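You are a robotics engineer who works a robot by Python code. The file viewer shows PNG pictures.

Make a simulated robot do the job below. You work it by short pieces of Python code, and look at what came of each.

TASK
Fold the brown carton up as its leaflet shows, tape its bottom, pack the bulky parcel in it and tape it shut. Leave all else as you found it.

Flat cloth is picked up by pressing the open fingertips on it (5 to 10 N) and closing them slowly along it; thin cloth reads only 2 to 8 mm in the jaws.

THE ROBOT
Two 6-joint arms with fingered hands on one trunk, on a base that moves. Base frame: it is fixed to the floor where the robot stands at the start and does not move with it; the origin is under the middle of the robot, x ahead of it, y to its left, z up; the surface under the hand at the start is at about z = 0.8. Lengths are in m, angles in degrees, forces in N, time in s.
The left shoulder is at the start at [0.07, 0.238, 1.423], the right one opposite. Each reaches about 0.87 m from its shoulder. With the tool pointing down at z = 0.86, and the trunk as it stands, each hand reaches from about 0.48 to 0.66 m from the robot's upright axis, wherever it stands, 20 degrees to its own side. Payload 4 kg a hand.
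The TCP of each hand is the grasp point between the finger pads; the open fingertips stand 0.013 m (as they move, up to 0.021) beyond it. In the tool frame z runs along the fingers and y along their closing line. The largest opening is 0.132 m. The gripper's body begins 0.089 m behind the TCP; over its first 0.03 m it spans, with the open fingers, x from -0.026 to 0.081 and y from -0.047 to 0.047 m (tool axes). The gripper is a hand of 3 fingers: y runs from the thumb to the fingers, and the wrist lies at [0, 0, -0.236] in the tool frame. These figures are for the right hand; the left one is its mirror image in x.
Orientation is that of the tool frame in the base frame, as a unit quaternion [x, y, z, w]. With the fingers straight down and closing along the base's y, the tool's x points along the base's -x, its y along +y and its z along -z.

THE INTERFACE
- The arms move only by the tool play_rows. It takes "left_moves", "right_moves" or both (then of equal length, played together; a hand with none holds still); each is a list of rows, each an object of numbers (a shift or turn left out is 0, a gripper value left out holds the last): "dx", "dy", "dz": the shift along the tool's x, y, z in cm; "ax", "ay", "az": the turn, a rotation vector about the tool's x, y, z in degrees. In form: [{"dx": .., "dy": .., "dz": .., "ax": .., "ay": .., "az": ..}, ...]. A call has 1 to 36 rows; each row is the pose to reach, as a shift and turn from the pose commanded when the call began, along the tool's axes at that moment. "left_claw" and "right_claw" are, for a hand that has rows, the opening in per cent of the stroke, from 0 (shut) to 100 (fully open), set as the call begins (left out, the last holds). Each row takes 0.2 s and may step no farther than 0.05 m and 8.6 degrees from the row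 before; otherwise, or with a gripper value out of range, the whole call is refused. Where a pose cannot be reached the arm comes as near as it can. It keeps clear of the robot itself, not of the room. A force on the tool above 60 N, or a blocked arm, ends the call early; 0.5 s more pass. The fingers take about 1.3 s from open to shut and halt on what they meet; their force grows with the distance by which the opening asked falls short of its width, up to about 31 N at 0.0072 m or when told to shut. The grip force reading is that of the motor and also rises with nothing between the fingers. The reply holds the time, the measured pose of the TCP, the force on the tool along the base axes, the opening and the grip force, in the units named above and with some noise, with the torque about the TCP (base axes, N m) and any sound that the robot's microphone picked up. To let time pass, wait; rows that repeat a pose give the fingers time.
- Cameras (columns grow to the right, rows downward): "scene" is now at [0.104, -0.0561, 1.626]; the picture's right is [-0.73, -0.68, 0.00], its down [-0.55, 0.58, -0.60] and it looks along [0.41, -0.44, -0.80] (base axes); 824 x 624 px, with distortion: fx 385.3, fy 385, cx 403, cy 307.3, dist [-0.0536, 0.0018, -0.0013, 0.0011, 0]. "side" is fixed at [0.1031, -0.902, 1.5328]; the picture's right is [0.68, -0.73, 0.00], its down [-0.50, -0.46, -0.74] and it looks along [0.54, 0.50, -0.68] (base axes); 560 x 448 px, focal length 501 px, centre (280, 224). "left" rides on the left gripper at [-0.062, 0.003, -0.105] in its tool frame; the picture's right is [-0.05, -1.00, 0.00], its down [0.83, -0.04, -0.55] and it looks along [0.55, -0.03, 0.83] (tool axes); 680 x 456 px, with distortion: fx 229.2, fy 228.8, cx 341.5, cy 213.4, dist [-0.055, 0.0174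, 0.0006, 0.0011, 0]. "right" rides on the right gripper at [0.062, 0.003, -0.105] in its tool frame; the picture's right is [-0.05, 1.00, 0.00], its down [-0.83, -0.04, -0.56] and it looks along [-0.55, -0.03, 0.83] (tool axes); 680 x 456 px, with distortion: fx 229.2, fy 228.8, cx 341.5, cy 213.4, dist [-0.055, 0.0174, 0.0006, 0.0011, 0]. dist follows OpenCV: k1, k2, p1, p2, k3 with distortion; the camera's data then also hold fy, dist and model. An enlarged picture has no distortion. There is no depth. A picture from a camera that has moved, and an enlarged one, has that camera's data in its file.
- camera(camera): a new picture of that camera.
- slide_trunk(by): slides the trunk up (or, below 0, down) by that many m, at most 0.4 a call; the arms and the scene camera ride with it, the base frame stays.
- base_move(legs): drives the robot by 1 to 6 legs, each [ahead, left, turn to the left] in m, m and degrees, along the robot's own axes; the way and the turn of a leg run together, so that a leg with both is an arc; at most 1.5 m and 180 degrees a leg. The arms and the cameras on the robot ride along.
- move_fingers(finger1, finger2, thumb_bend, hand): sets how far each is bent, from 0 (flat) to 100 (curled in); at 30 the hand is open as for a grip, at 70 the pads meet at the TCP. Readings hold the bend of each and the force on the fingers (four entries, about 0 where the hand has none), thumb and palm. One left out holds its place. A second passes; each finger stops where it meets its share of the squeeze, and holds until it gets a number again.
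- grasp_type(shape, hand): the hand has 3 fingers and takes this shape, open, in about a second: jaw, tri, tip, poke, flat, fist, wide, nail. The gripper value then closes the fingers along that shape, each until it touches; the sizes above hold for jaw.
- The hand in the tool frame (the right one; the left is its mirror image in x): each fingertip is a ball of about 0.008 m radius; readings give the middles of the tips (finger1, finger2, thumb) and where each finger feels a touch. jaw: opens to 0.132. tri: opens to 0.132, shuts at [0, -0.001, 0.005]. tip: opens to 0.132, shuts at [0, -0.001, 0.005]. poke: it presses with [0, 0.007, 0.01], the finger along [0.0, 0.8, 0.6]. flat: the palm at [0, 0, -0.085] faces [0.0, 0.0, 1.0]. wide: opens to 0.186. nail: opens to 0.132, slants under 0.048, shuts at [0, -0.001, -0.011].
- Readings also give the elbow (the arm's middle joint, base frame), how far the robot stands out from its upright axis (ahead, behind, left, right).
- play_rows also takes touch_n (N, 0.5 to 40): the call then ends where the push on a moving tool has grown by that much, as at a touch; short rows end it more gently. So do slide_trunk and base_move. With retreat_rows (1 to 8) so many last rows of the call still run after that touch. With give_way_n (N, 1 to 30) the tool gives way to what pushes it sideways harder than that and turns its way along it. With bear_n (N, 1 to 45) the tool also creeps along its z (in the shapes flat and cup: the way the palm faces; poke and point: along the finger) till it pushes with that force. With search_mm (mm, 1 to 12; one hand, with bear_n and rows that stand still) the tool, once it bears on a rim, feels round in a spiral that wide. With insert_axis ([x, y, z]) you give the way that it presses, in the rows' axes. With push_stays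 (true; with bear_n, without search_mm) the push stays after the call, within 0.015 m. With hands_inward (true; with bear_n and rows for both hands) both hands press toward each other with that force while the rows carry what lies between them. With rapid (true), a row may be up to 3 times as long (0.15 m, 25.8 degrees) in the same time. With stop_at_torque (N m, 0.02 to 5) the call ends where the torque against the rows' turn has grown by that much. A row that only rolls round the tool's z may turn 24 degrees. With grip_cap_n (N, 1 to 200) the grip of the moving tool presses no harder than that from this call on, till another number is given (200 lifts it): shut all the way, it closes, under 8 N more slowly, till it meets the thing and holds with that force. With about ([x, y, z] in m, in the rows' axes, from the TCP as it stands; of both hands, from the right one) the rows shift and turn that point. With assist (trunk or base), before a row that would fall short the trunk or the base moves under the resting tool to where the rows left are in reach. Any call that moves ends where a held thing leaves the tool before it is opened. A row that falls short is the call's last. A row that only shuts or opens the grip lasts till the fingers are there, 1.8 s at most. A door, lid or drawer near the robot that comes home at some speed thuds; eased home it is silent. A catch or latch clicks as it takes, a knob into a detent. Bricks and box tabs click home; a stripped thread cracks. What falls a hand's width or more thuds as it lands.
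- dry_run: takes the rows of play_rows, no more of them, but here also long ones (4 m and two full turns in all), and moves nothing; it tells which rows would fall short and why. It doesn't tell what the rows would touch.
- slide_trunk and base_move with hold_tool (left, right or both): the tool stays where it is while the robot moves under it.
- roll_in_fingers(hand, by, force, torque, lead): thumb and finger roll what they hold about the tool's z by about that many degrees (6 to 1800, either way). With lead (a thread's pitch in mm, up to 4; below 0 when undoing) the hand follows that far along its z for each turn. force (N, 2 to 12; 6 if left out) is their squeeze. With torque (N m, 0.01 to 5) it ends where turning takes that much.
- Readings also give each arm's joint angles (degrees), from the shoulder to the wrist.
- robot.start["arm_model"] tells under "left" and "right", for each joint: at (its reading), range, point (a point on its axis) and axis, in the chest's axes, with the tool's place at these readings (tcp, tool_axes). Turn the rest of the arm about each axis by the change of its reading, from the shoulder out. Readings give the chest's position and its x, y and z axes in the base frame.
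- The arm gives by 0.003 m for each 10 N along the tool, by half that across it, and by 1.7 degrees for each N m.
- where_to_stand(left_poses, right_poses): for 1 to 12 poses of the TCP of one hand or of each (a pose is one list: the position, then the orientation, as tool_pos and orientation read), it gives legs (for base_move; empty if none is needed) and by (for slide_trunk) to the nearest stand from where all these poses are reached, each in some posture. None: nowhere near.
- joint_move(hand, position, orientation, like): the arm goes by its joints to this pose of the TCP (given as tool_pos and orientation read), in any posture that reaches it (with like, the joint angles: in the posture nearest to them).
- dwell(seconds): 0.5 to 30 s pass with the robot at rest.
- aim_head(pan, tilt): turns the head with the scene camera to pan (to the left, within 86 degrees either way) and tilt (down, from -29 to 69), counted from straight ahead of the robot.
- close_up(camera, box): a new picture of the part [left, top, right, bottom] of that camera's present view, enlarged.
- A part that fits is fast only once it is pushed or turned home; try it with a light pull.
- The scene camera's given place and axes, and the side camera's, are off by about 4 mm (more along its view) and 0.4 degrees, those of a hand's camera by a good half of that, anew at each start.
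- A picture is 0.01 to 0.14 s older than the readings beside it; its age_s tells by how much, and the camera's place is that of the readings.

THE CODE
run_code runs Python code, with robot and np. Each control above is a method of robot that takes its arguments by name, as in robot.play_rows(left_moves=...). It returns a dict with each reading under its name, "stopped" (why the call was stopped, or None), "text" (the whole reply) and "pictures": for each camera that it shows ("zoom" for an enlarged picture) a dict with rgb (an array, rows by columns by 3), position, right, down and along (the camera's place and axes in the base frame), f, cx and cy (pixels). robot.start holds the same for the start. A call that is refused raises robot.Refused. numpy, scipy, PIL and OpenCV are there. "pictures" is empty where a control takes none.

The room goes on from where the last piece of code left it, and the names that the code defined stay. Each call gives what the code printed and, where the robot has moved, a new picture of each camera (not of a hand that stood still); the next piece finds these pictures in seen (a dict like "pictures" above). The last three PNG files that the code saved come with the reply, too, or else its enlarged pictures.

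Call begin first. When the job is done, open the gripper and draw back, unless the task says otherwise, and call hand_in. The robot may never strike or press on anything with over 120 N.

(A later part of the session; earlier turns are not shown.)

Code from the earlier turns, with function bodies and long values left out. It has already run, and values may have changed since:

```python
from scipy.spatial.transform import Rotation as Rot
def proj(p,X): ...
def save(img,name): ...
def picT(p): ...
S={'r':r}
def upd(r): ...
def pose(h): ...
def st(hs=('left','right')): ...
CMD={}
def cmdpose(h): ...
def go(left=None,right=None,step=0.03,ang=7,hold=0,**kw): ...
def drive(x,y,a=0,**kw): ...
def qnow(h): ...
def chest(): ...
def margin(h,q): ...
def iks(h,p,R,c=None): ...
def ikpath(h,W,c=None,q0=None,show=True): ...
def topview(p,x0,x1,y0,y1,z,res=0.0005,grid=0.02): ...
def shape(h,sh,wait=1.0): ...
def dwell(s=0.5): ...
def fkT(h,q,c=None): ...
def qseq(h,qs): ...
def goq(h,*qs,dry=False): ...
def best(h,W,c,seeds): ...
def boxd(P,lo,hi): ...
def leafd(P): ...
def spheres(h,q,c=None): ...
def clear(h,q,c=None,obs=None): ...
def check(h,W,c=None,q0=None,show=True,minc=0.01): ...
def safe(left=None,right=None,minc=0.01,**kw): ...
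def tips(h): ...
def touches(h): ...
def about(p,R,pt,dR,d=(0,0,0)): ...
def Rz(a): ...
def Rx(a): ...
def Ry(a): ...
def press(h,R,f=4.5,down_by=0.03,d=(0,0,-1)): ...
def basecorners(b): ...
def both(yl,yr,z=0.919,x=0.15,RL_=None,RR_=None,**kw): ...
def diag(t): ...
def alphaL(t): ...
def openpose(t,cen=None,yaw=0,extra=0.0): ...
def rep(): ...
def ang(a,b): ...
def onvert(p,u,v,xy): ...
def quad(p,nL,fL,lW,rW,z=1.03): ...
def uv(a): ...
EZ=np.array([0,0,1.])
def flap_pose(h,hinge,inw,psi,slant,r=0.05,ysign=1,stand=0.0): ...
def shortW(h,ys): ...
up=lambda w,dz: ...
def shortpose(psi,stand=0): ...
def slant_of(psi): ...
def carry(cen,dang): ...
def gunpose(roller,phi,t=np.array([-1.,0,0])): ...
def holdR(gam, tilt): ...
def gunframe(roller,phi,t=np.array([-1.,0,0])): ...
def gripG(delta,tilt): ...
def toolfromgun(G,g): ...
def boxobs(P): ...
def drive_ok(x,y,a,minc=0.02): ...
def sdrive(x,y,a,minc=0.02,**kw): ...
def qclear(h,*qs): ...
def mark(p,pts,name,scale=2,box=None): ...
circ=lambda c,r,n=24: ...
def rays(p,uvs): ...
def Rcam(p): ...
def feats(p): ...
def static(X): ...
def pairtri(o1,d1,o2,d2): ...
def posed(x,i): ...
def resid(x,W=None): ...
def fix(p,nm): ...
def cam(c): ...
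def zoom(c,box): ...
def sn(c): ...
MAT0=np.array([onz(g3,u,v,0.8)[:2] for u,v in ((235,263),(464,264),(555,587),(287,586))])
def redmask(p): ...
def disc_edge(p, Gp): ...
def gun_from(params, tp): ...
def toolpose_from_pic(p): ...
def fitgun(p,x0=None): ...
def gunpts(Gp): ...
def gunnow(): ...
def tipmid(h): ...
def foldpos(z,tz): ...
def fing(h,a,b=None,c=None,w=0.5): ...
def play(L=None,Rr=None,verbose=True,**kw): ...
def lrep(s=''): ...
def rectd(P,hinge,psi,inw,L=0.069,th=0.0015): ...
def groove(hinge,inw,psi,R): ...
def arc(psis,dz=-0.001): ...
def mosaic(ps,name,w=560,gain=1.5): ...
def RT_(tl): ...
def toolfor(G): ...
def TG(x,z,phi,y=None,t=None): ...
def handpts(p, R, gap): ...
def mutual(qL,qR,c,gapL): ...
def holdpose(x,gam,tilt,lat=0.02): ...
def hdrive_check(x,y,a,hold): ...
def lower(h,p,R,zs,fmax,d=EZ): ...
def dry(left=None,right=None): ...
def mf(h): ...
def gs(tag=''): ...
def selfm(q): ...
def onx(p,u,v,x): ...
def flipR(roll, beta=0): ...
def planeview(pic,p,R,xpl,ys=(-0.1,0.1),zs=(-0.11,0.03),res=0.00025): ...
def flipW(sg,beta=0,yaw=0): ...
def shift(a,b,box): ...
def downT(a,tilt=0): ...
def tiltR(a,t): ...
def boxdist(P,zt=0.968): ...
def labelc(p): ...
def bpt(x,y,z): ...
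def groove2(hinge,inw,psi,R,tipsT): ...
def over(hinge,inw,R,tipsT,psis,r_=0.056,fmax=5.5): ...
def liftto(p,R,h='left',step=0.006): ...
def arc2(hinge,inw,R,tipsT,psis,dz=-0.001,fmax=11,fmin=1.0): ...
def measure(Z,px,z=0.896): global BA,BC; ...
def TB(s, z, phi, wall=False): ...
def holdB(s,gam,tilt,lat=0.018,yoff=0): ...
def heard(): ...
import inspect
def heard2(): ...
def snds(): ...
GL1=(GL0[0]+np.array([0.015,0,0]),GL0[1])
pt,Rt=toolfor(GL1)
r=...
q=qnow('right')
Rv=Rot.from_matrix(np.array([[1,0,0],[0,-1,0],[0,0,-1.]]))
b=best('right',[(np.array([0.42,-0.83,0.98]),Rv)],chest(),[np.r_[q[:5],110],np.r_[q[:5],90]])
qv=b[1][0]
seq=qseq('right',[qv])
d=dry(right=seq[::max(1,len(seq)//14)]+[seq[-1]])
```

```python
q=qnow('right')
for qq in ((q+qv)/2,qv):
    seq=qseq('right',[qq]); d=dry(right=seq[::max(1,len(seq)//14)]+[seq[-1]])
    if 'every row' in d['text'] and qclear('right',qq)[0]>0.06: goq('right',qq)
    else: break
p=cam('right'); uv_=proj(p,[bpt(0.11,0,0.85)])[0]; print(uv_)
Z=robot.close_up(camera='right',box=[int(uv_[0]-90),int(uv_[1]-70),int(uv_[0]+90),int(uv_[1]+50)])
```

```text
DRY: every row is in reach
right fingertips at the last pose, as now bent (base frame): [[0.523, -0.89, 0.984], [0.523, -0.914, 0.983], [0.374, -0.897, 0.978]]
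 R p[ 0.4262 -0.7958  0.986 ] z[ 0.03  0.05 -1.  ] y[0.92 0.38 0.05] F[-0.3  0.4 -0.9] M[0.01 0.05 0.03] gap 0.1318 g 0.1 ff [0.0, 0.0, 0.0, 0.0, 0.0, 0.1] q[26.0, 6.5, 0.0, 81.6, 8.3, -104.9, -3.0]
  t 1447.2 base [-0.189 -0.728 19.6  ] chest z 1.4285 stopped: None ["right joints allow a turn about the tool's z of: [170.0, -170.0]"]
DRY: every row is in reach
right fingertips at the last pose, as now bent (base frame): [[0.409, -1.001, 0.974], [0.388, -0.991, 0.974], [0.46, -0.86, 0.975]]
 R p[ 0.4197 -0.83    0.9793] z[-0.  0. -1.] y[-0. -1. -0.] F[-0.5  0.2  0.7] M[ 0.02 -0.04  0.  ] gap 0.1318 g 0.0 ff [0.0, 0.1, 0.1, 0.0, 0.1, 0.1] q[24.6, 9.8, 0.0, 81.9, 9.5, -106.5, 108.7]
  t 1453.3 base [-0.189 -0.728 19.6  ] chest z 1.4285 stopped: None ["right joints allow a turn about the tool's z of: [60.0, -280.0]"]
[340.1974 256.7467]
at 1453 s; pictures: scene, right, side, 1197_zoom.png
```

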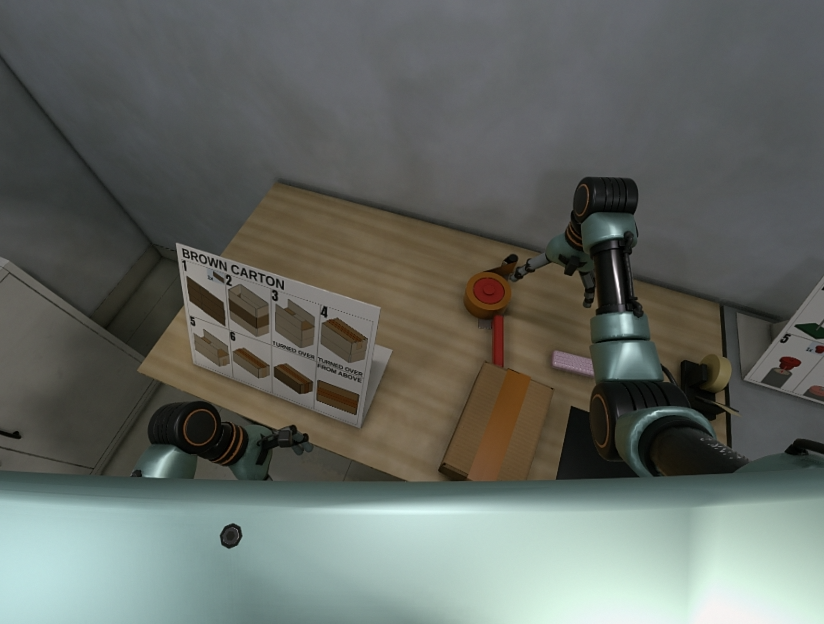

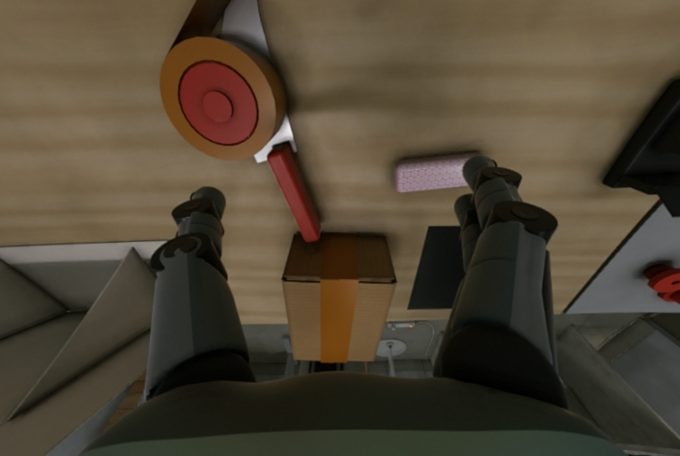

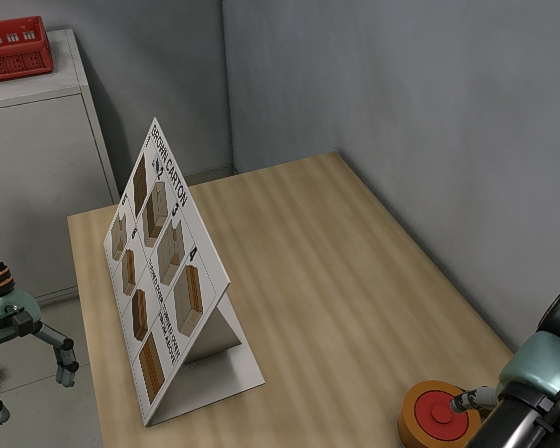

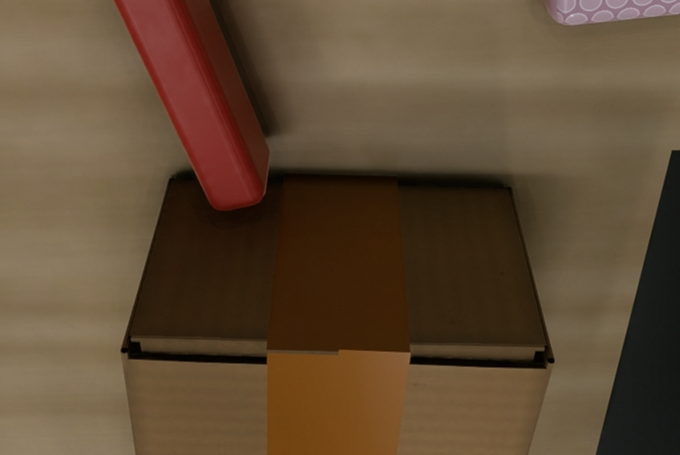

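```python
q=qnow('right'); qq=np.r_[q[:5],0]
seq=qseq('right',[qq]); d=dry(right=seq[::max(1,len(seq)//14)]+[seq[-1]])
if 'every row' in d['text']: goq('right',qq)
r=upd(robot.slide_trunk(by=0.06)); CMD.clear(); print(r['stopped'],chest(),tips('right'))
print(hdrive_check(-0.45,-0.80,10,[]))
# height of the right fingertips on the way back
print(pose('right')[0])
```

```text
DRY: every row is in reach
right fingertips at the last pose, as now bent (base frame): [[0.502, -0.925, 0.976], [0.499, -0.949, 0.976], [0.352, -0.921, 0.977]]
 R p[ 0.4185 -0.8302  0.9806] z[ 0.  0. -1.] y[0.95 0.32 0.  ] F[ 0.1  0.4 -0.4] M[ 0.05 -0.01  0.01] gap 0.1318 g 0.1 ff [0.0, 0.0, 0.1, 0.1, 0.0, 0.0] q[24.2, 10.0, 0.0, 82.8, 9.8, -107.0, 0.3]
  t 1459.3 base [-0.189 -0.728 19.6  ] chest z 1.4285 stopped: None ["right joints allow a turn about the tool's z of: [170.0, -170.0]"]
None [-0.1909 -0.7269  1.488  19.6   ] [[ 0.4841 -0.7976  1.0348]
 [ 0.4924 -0.8194  1.0342]
 [ 0.346  -0.8555  1.0354]]
{'left': [0.193, 23.3, 0.0], 'right': [0.188, 7.9, 0.0]} {'left': [-34.0, 17.0, 121.0, 43.0, -89.0, 15.0], 'right': [24.0, 10.0, 83.0, 10.0, -107.0, 0.0]}
True
[ 0.418  -0.8315  1.0396]
at 1461 s; pictures: scene, right, left, side
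```

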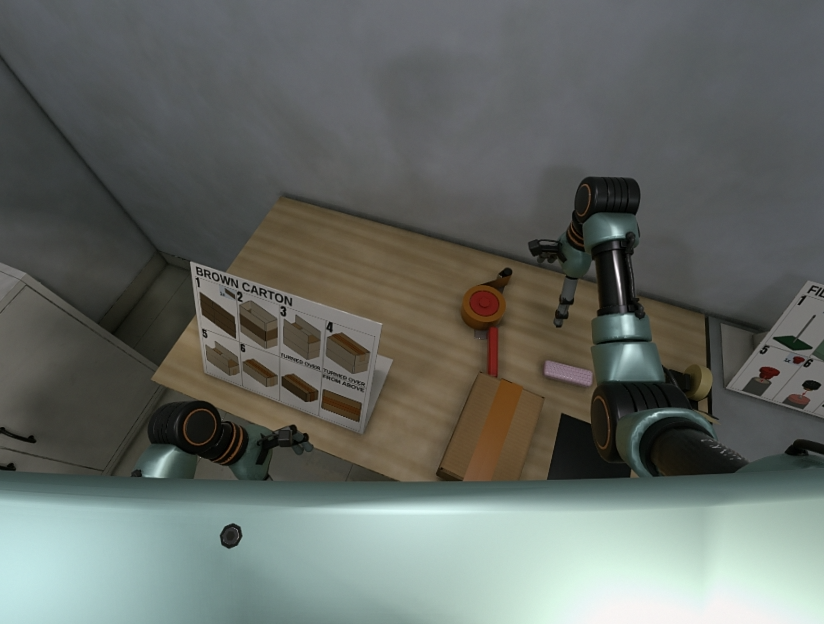

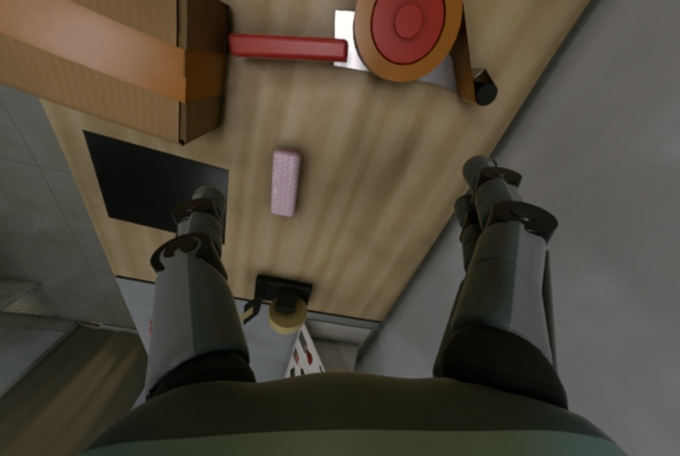

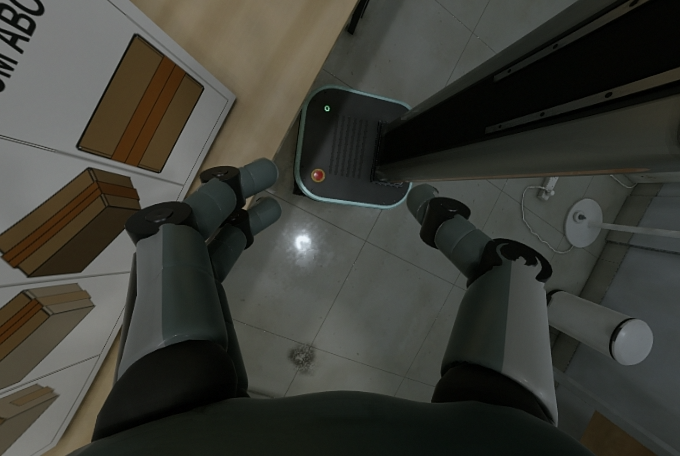

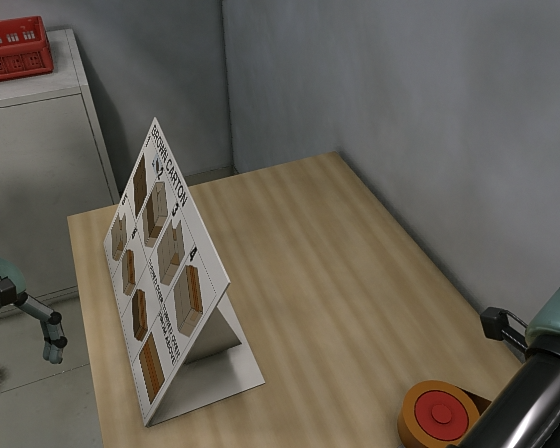

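```python
r=drive(-0.45,-0.80,10)
qR=[-15,14,115,0,-95,0]
seq=qseq('right',[qR]); print(qclear('right',qR),min(s_[0][2] for s_ in seq)); d=dry(right=seq[::max(1,len(seq)//14)]+[seq[-1]])
if 'every row' in d['text'] and qclear('right',qR)[0]>0.08 and min(s_[0][2] for s_ in seq)>0.95: goq('right',qR)
r=go(left=cmdpose('left'),hold=4,left_claw=100,verbose=False)
r=upd(robot.dwell(seconds=3)); st()
a=robot.start['pictures']['side']['rgb']; b=cam('side')['rgb']
save(np.hstack([a,b]),'side_cmp.png')
ps=cam('scene')
p0=fix(picT(robot.start['pictures']['scene']),'scene')
save(np.hstack([topview(p0,-0.05,0.68,-1.4,-0.5,0.81,res=0.0015,grid=0.1),topview(ps,-0.05,0.68,-1.4,-0.5,0.81,res=0.0015,grid=0.1)]),'top_cmp.png')
```

```text
L p[-0.2823 -0.5892  0.9586] z[-0.04 -0.5  -0.87] y[ 0.94  0.26 -0.19] F[ 0.  -0.1  0.4] M[-0.02  0.01  0.  ] gap 0.069 g 0.1 ff [0.1, 0.1, 0.1, 0.0, 0.0, 0.0] q[-33.9, 16.7, 0.0, 120.7, 43.4, -89.4, 15.3]
 R p[ 0.1322 -1.0031  1.04  ] z[-0.    0.01 -1.  ] y[ 0.99  0.15 -0.  ] F[ 0.3 -1.   0.8] M[-0.01  0.   -0.03] gap 0.1318 g 0.1 ff [0.0, 0.0, 0.0, 0.0, 0.0, 0.1] q[24.3, 10.1, 0.0, 82.9, 9.9, -107.2, 0.4]
  t 1463.3 base [-0.456 -0.801 10.4  ] chest z 1.4873 stopped: None []
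(0.248, 'table') 0.9737895529909891
DRY: every row is in reach
right fingertips at the last pose, as now bent (base frame): [[-0.015, -0.962, 0.972], [-0.019, -0.985, 0.978], [-0.164, -0.95, 0.964]]
 R p[-0.0392 -1.0725  0.9744] z[ 0.14 -0.2  -0.97] y[0.96 0.26 0.08] F[0.6 0.8 0.9] M[-0.01 -0.02  0.01] gap 0.1318 g 0.1 ff [0.1, 0.1, 0.1, 0.0, 0.0, 0.0] q[-15.1, 13.9, 0.0, 115.5, 0.0, -95.0, 0.0]
  t 1466.1 base [-0.456 -0.801 10.5  ] chest z 1.4875 stopped: None ["right joints allow a turn about the tool's z of: [170.0, -170.0]"]
 L p[-0.2824 -0.5915  0.9588] z[-0.04 -0.5  -0.87] y[ 0.94  0.27 -0.19] F[-0.1 -0.2 -0.1] M[-0.   -0.01  0.02] gap 0.1316 g 0.1 ff [0.1, 0.0, 0.1, 0.0, 0.0, 0.1] q[-33.6, 16.4, 0.0, 120.6, 43.2, -89.6, 15.2]
 R p[-0.0396 -1.0726  0.9738] z[ 0.14 -0.2  -0.97] y[0.96 0.26 0.08] F[-0.4  0.1  0. ] M[0.02 0.02 0.01] gap 0.1318 g 0.0 ff [0.1, 0.1, 0.1, 0.1, 0.0, 0.0] q[-15.0, 13.8, 0.0, 115.3, 0.0, -94.9, 0.0]
  t 1471.7 base [-0.456 -0.801 10.5  ] chest z 1.4875 stopped: None ['left_mean force: [0.03, -0.2, 0.05]', 'right_mean force: [-0.03, 0.18, 0.11]']
at 1472 s; pictures: scene, right, left, side, side_cmp.png, top_cmp.png
```

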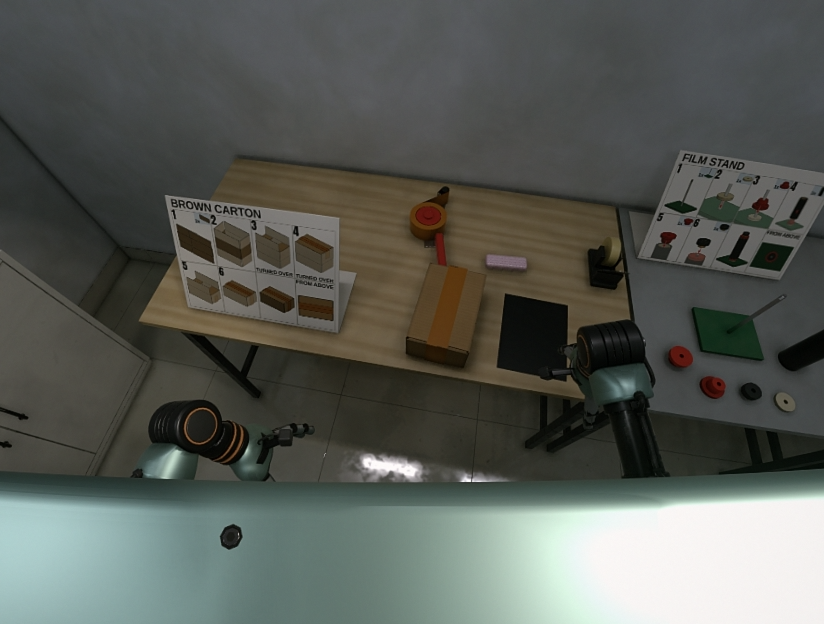

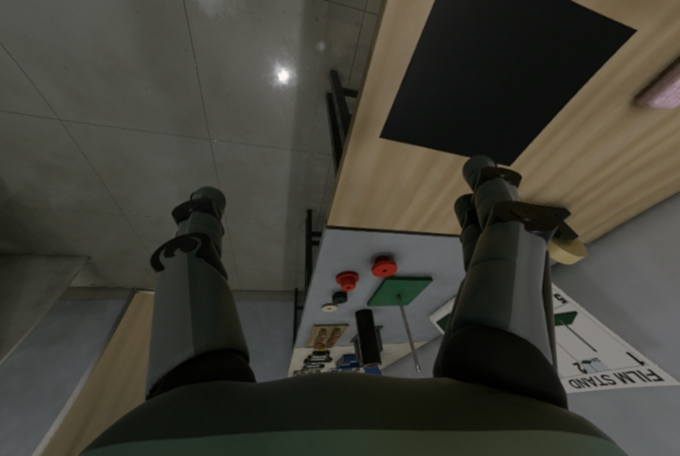

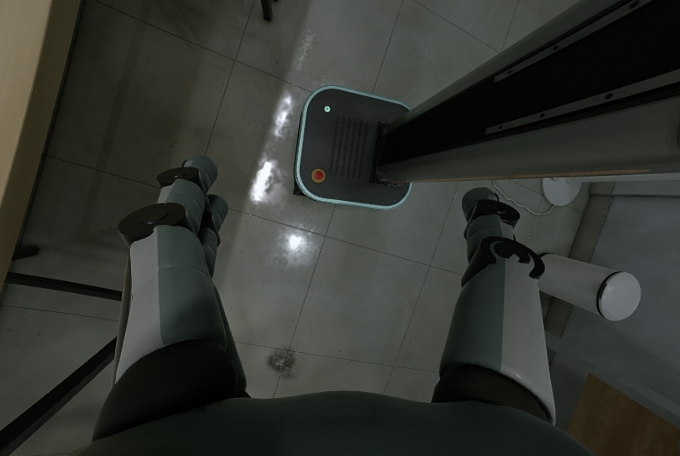

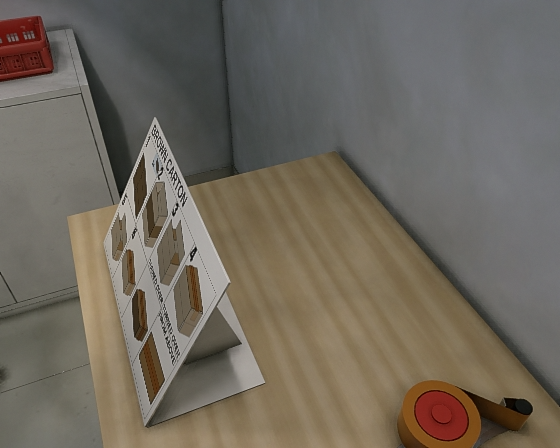

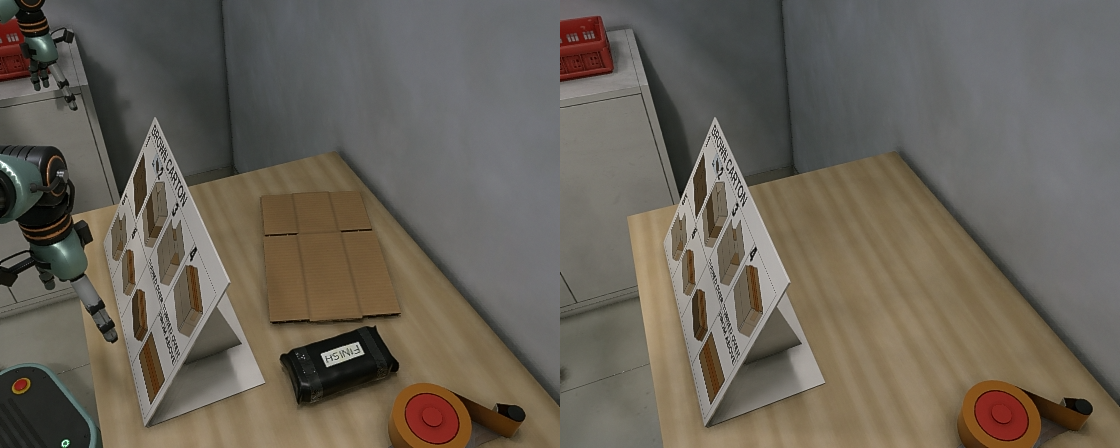

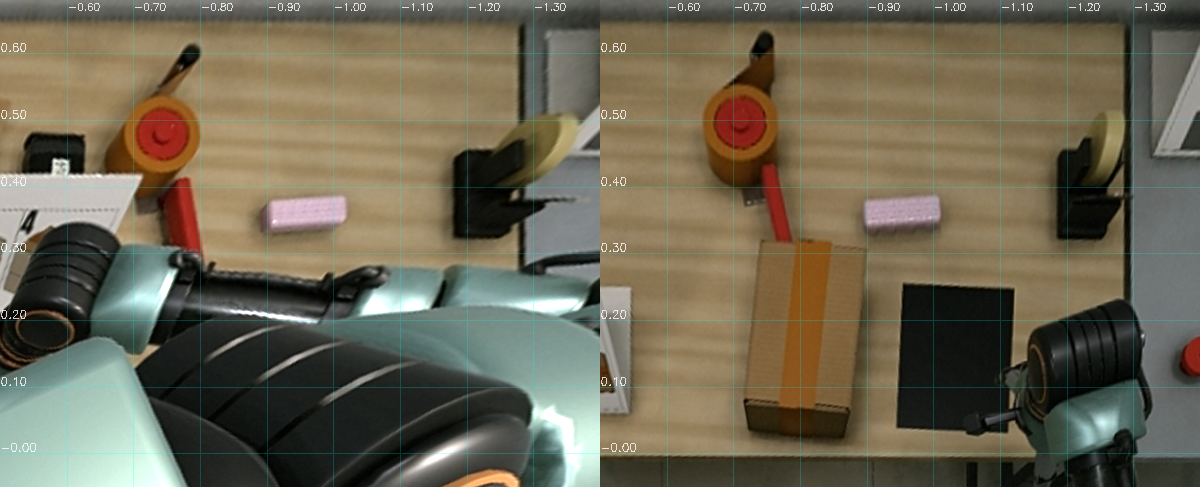

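```python
Z=zoom('scene',[385,245,525,385])
Z2=zoom('scene',[470,240,640,390])
print(proj(Z2,np.c_[np.array(MAT0),np.full(4,0.8)]).round(0))
mark(Z2,np.c_[np.array(MAT0),np.full(4,0.8)],'mat.png',scale=1)
save(Z['rgb'],'carton.png')
```

```text
[[185. 225.]
 [447. 264.]
 [457. 581.]
 [165. 532.]]
at 1472 s; pictures: mat.png, carton.png
```

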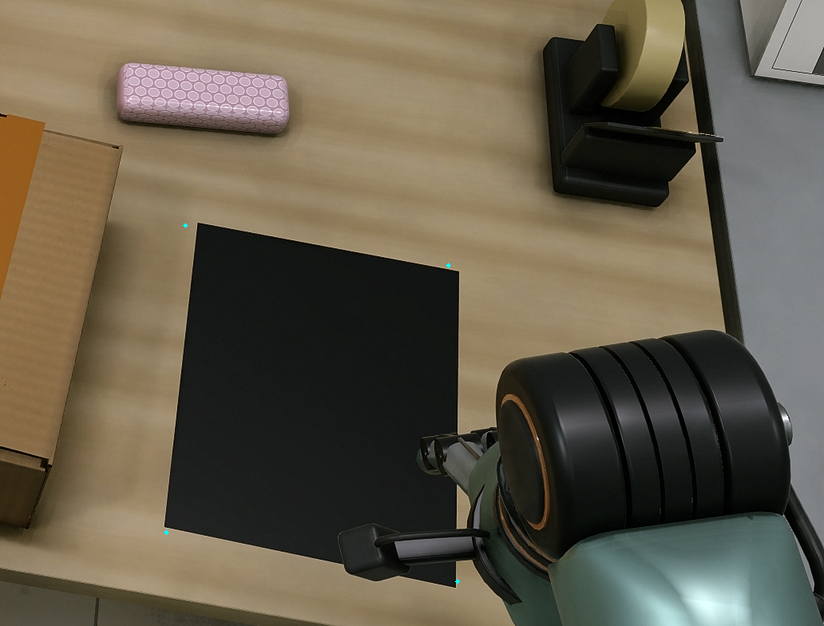

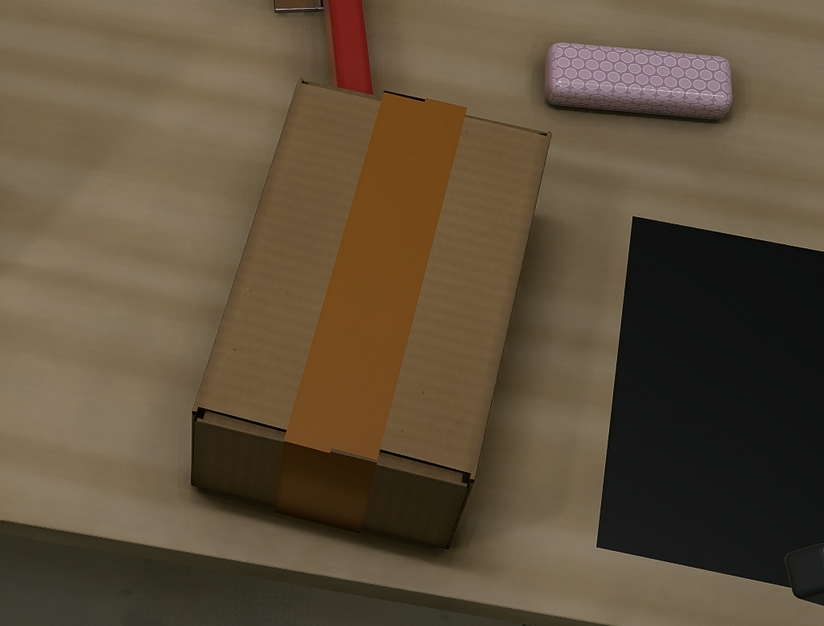

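Request:
hand_in()

```text
Handed in.
```

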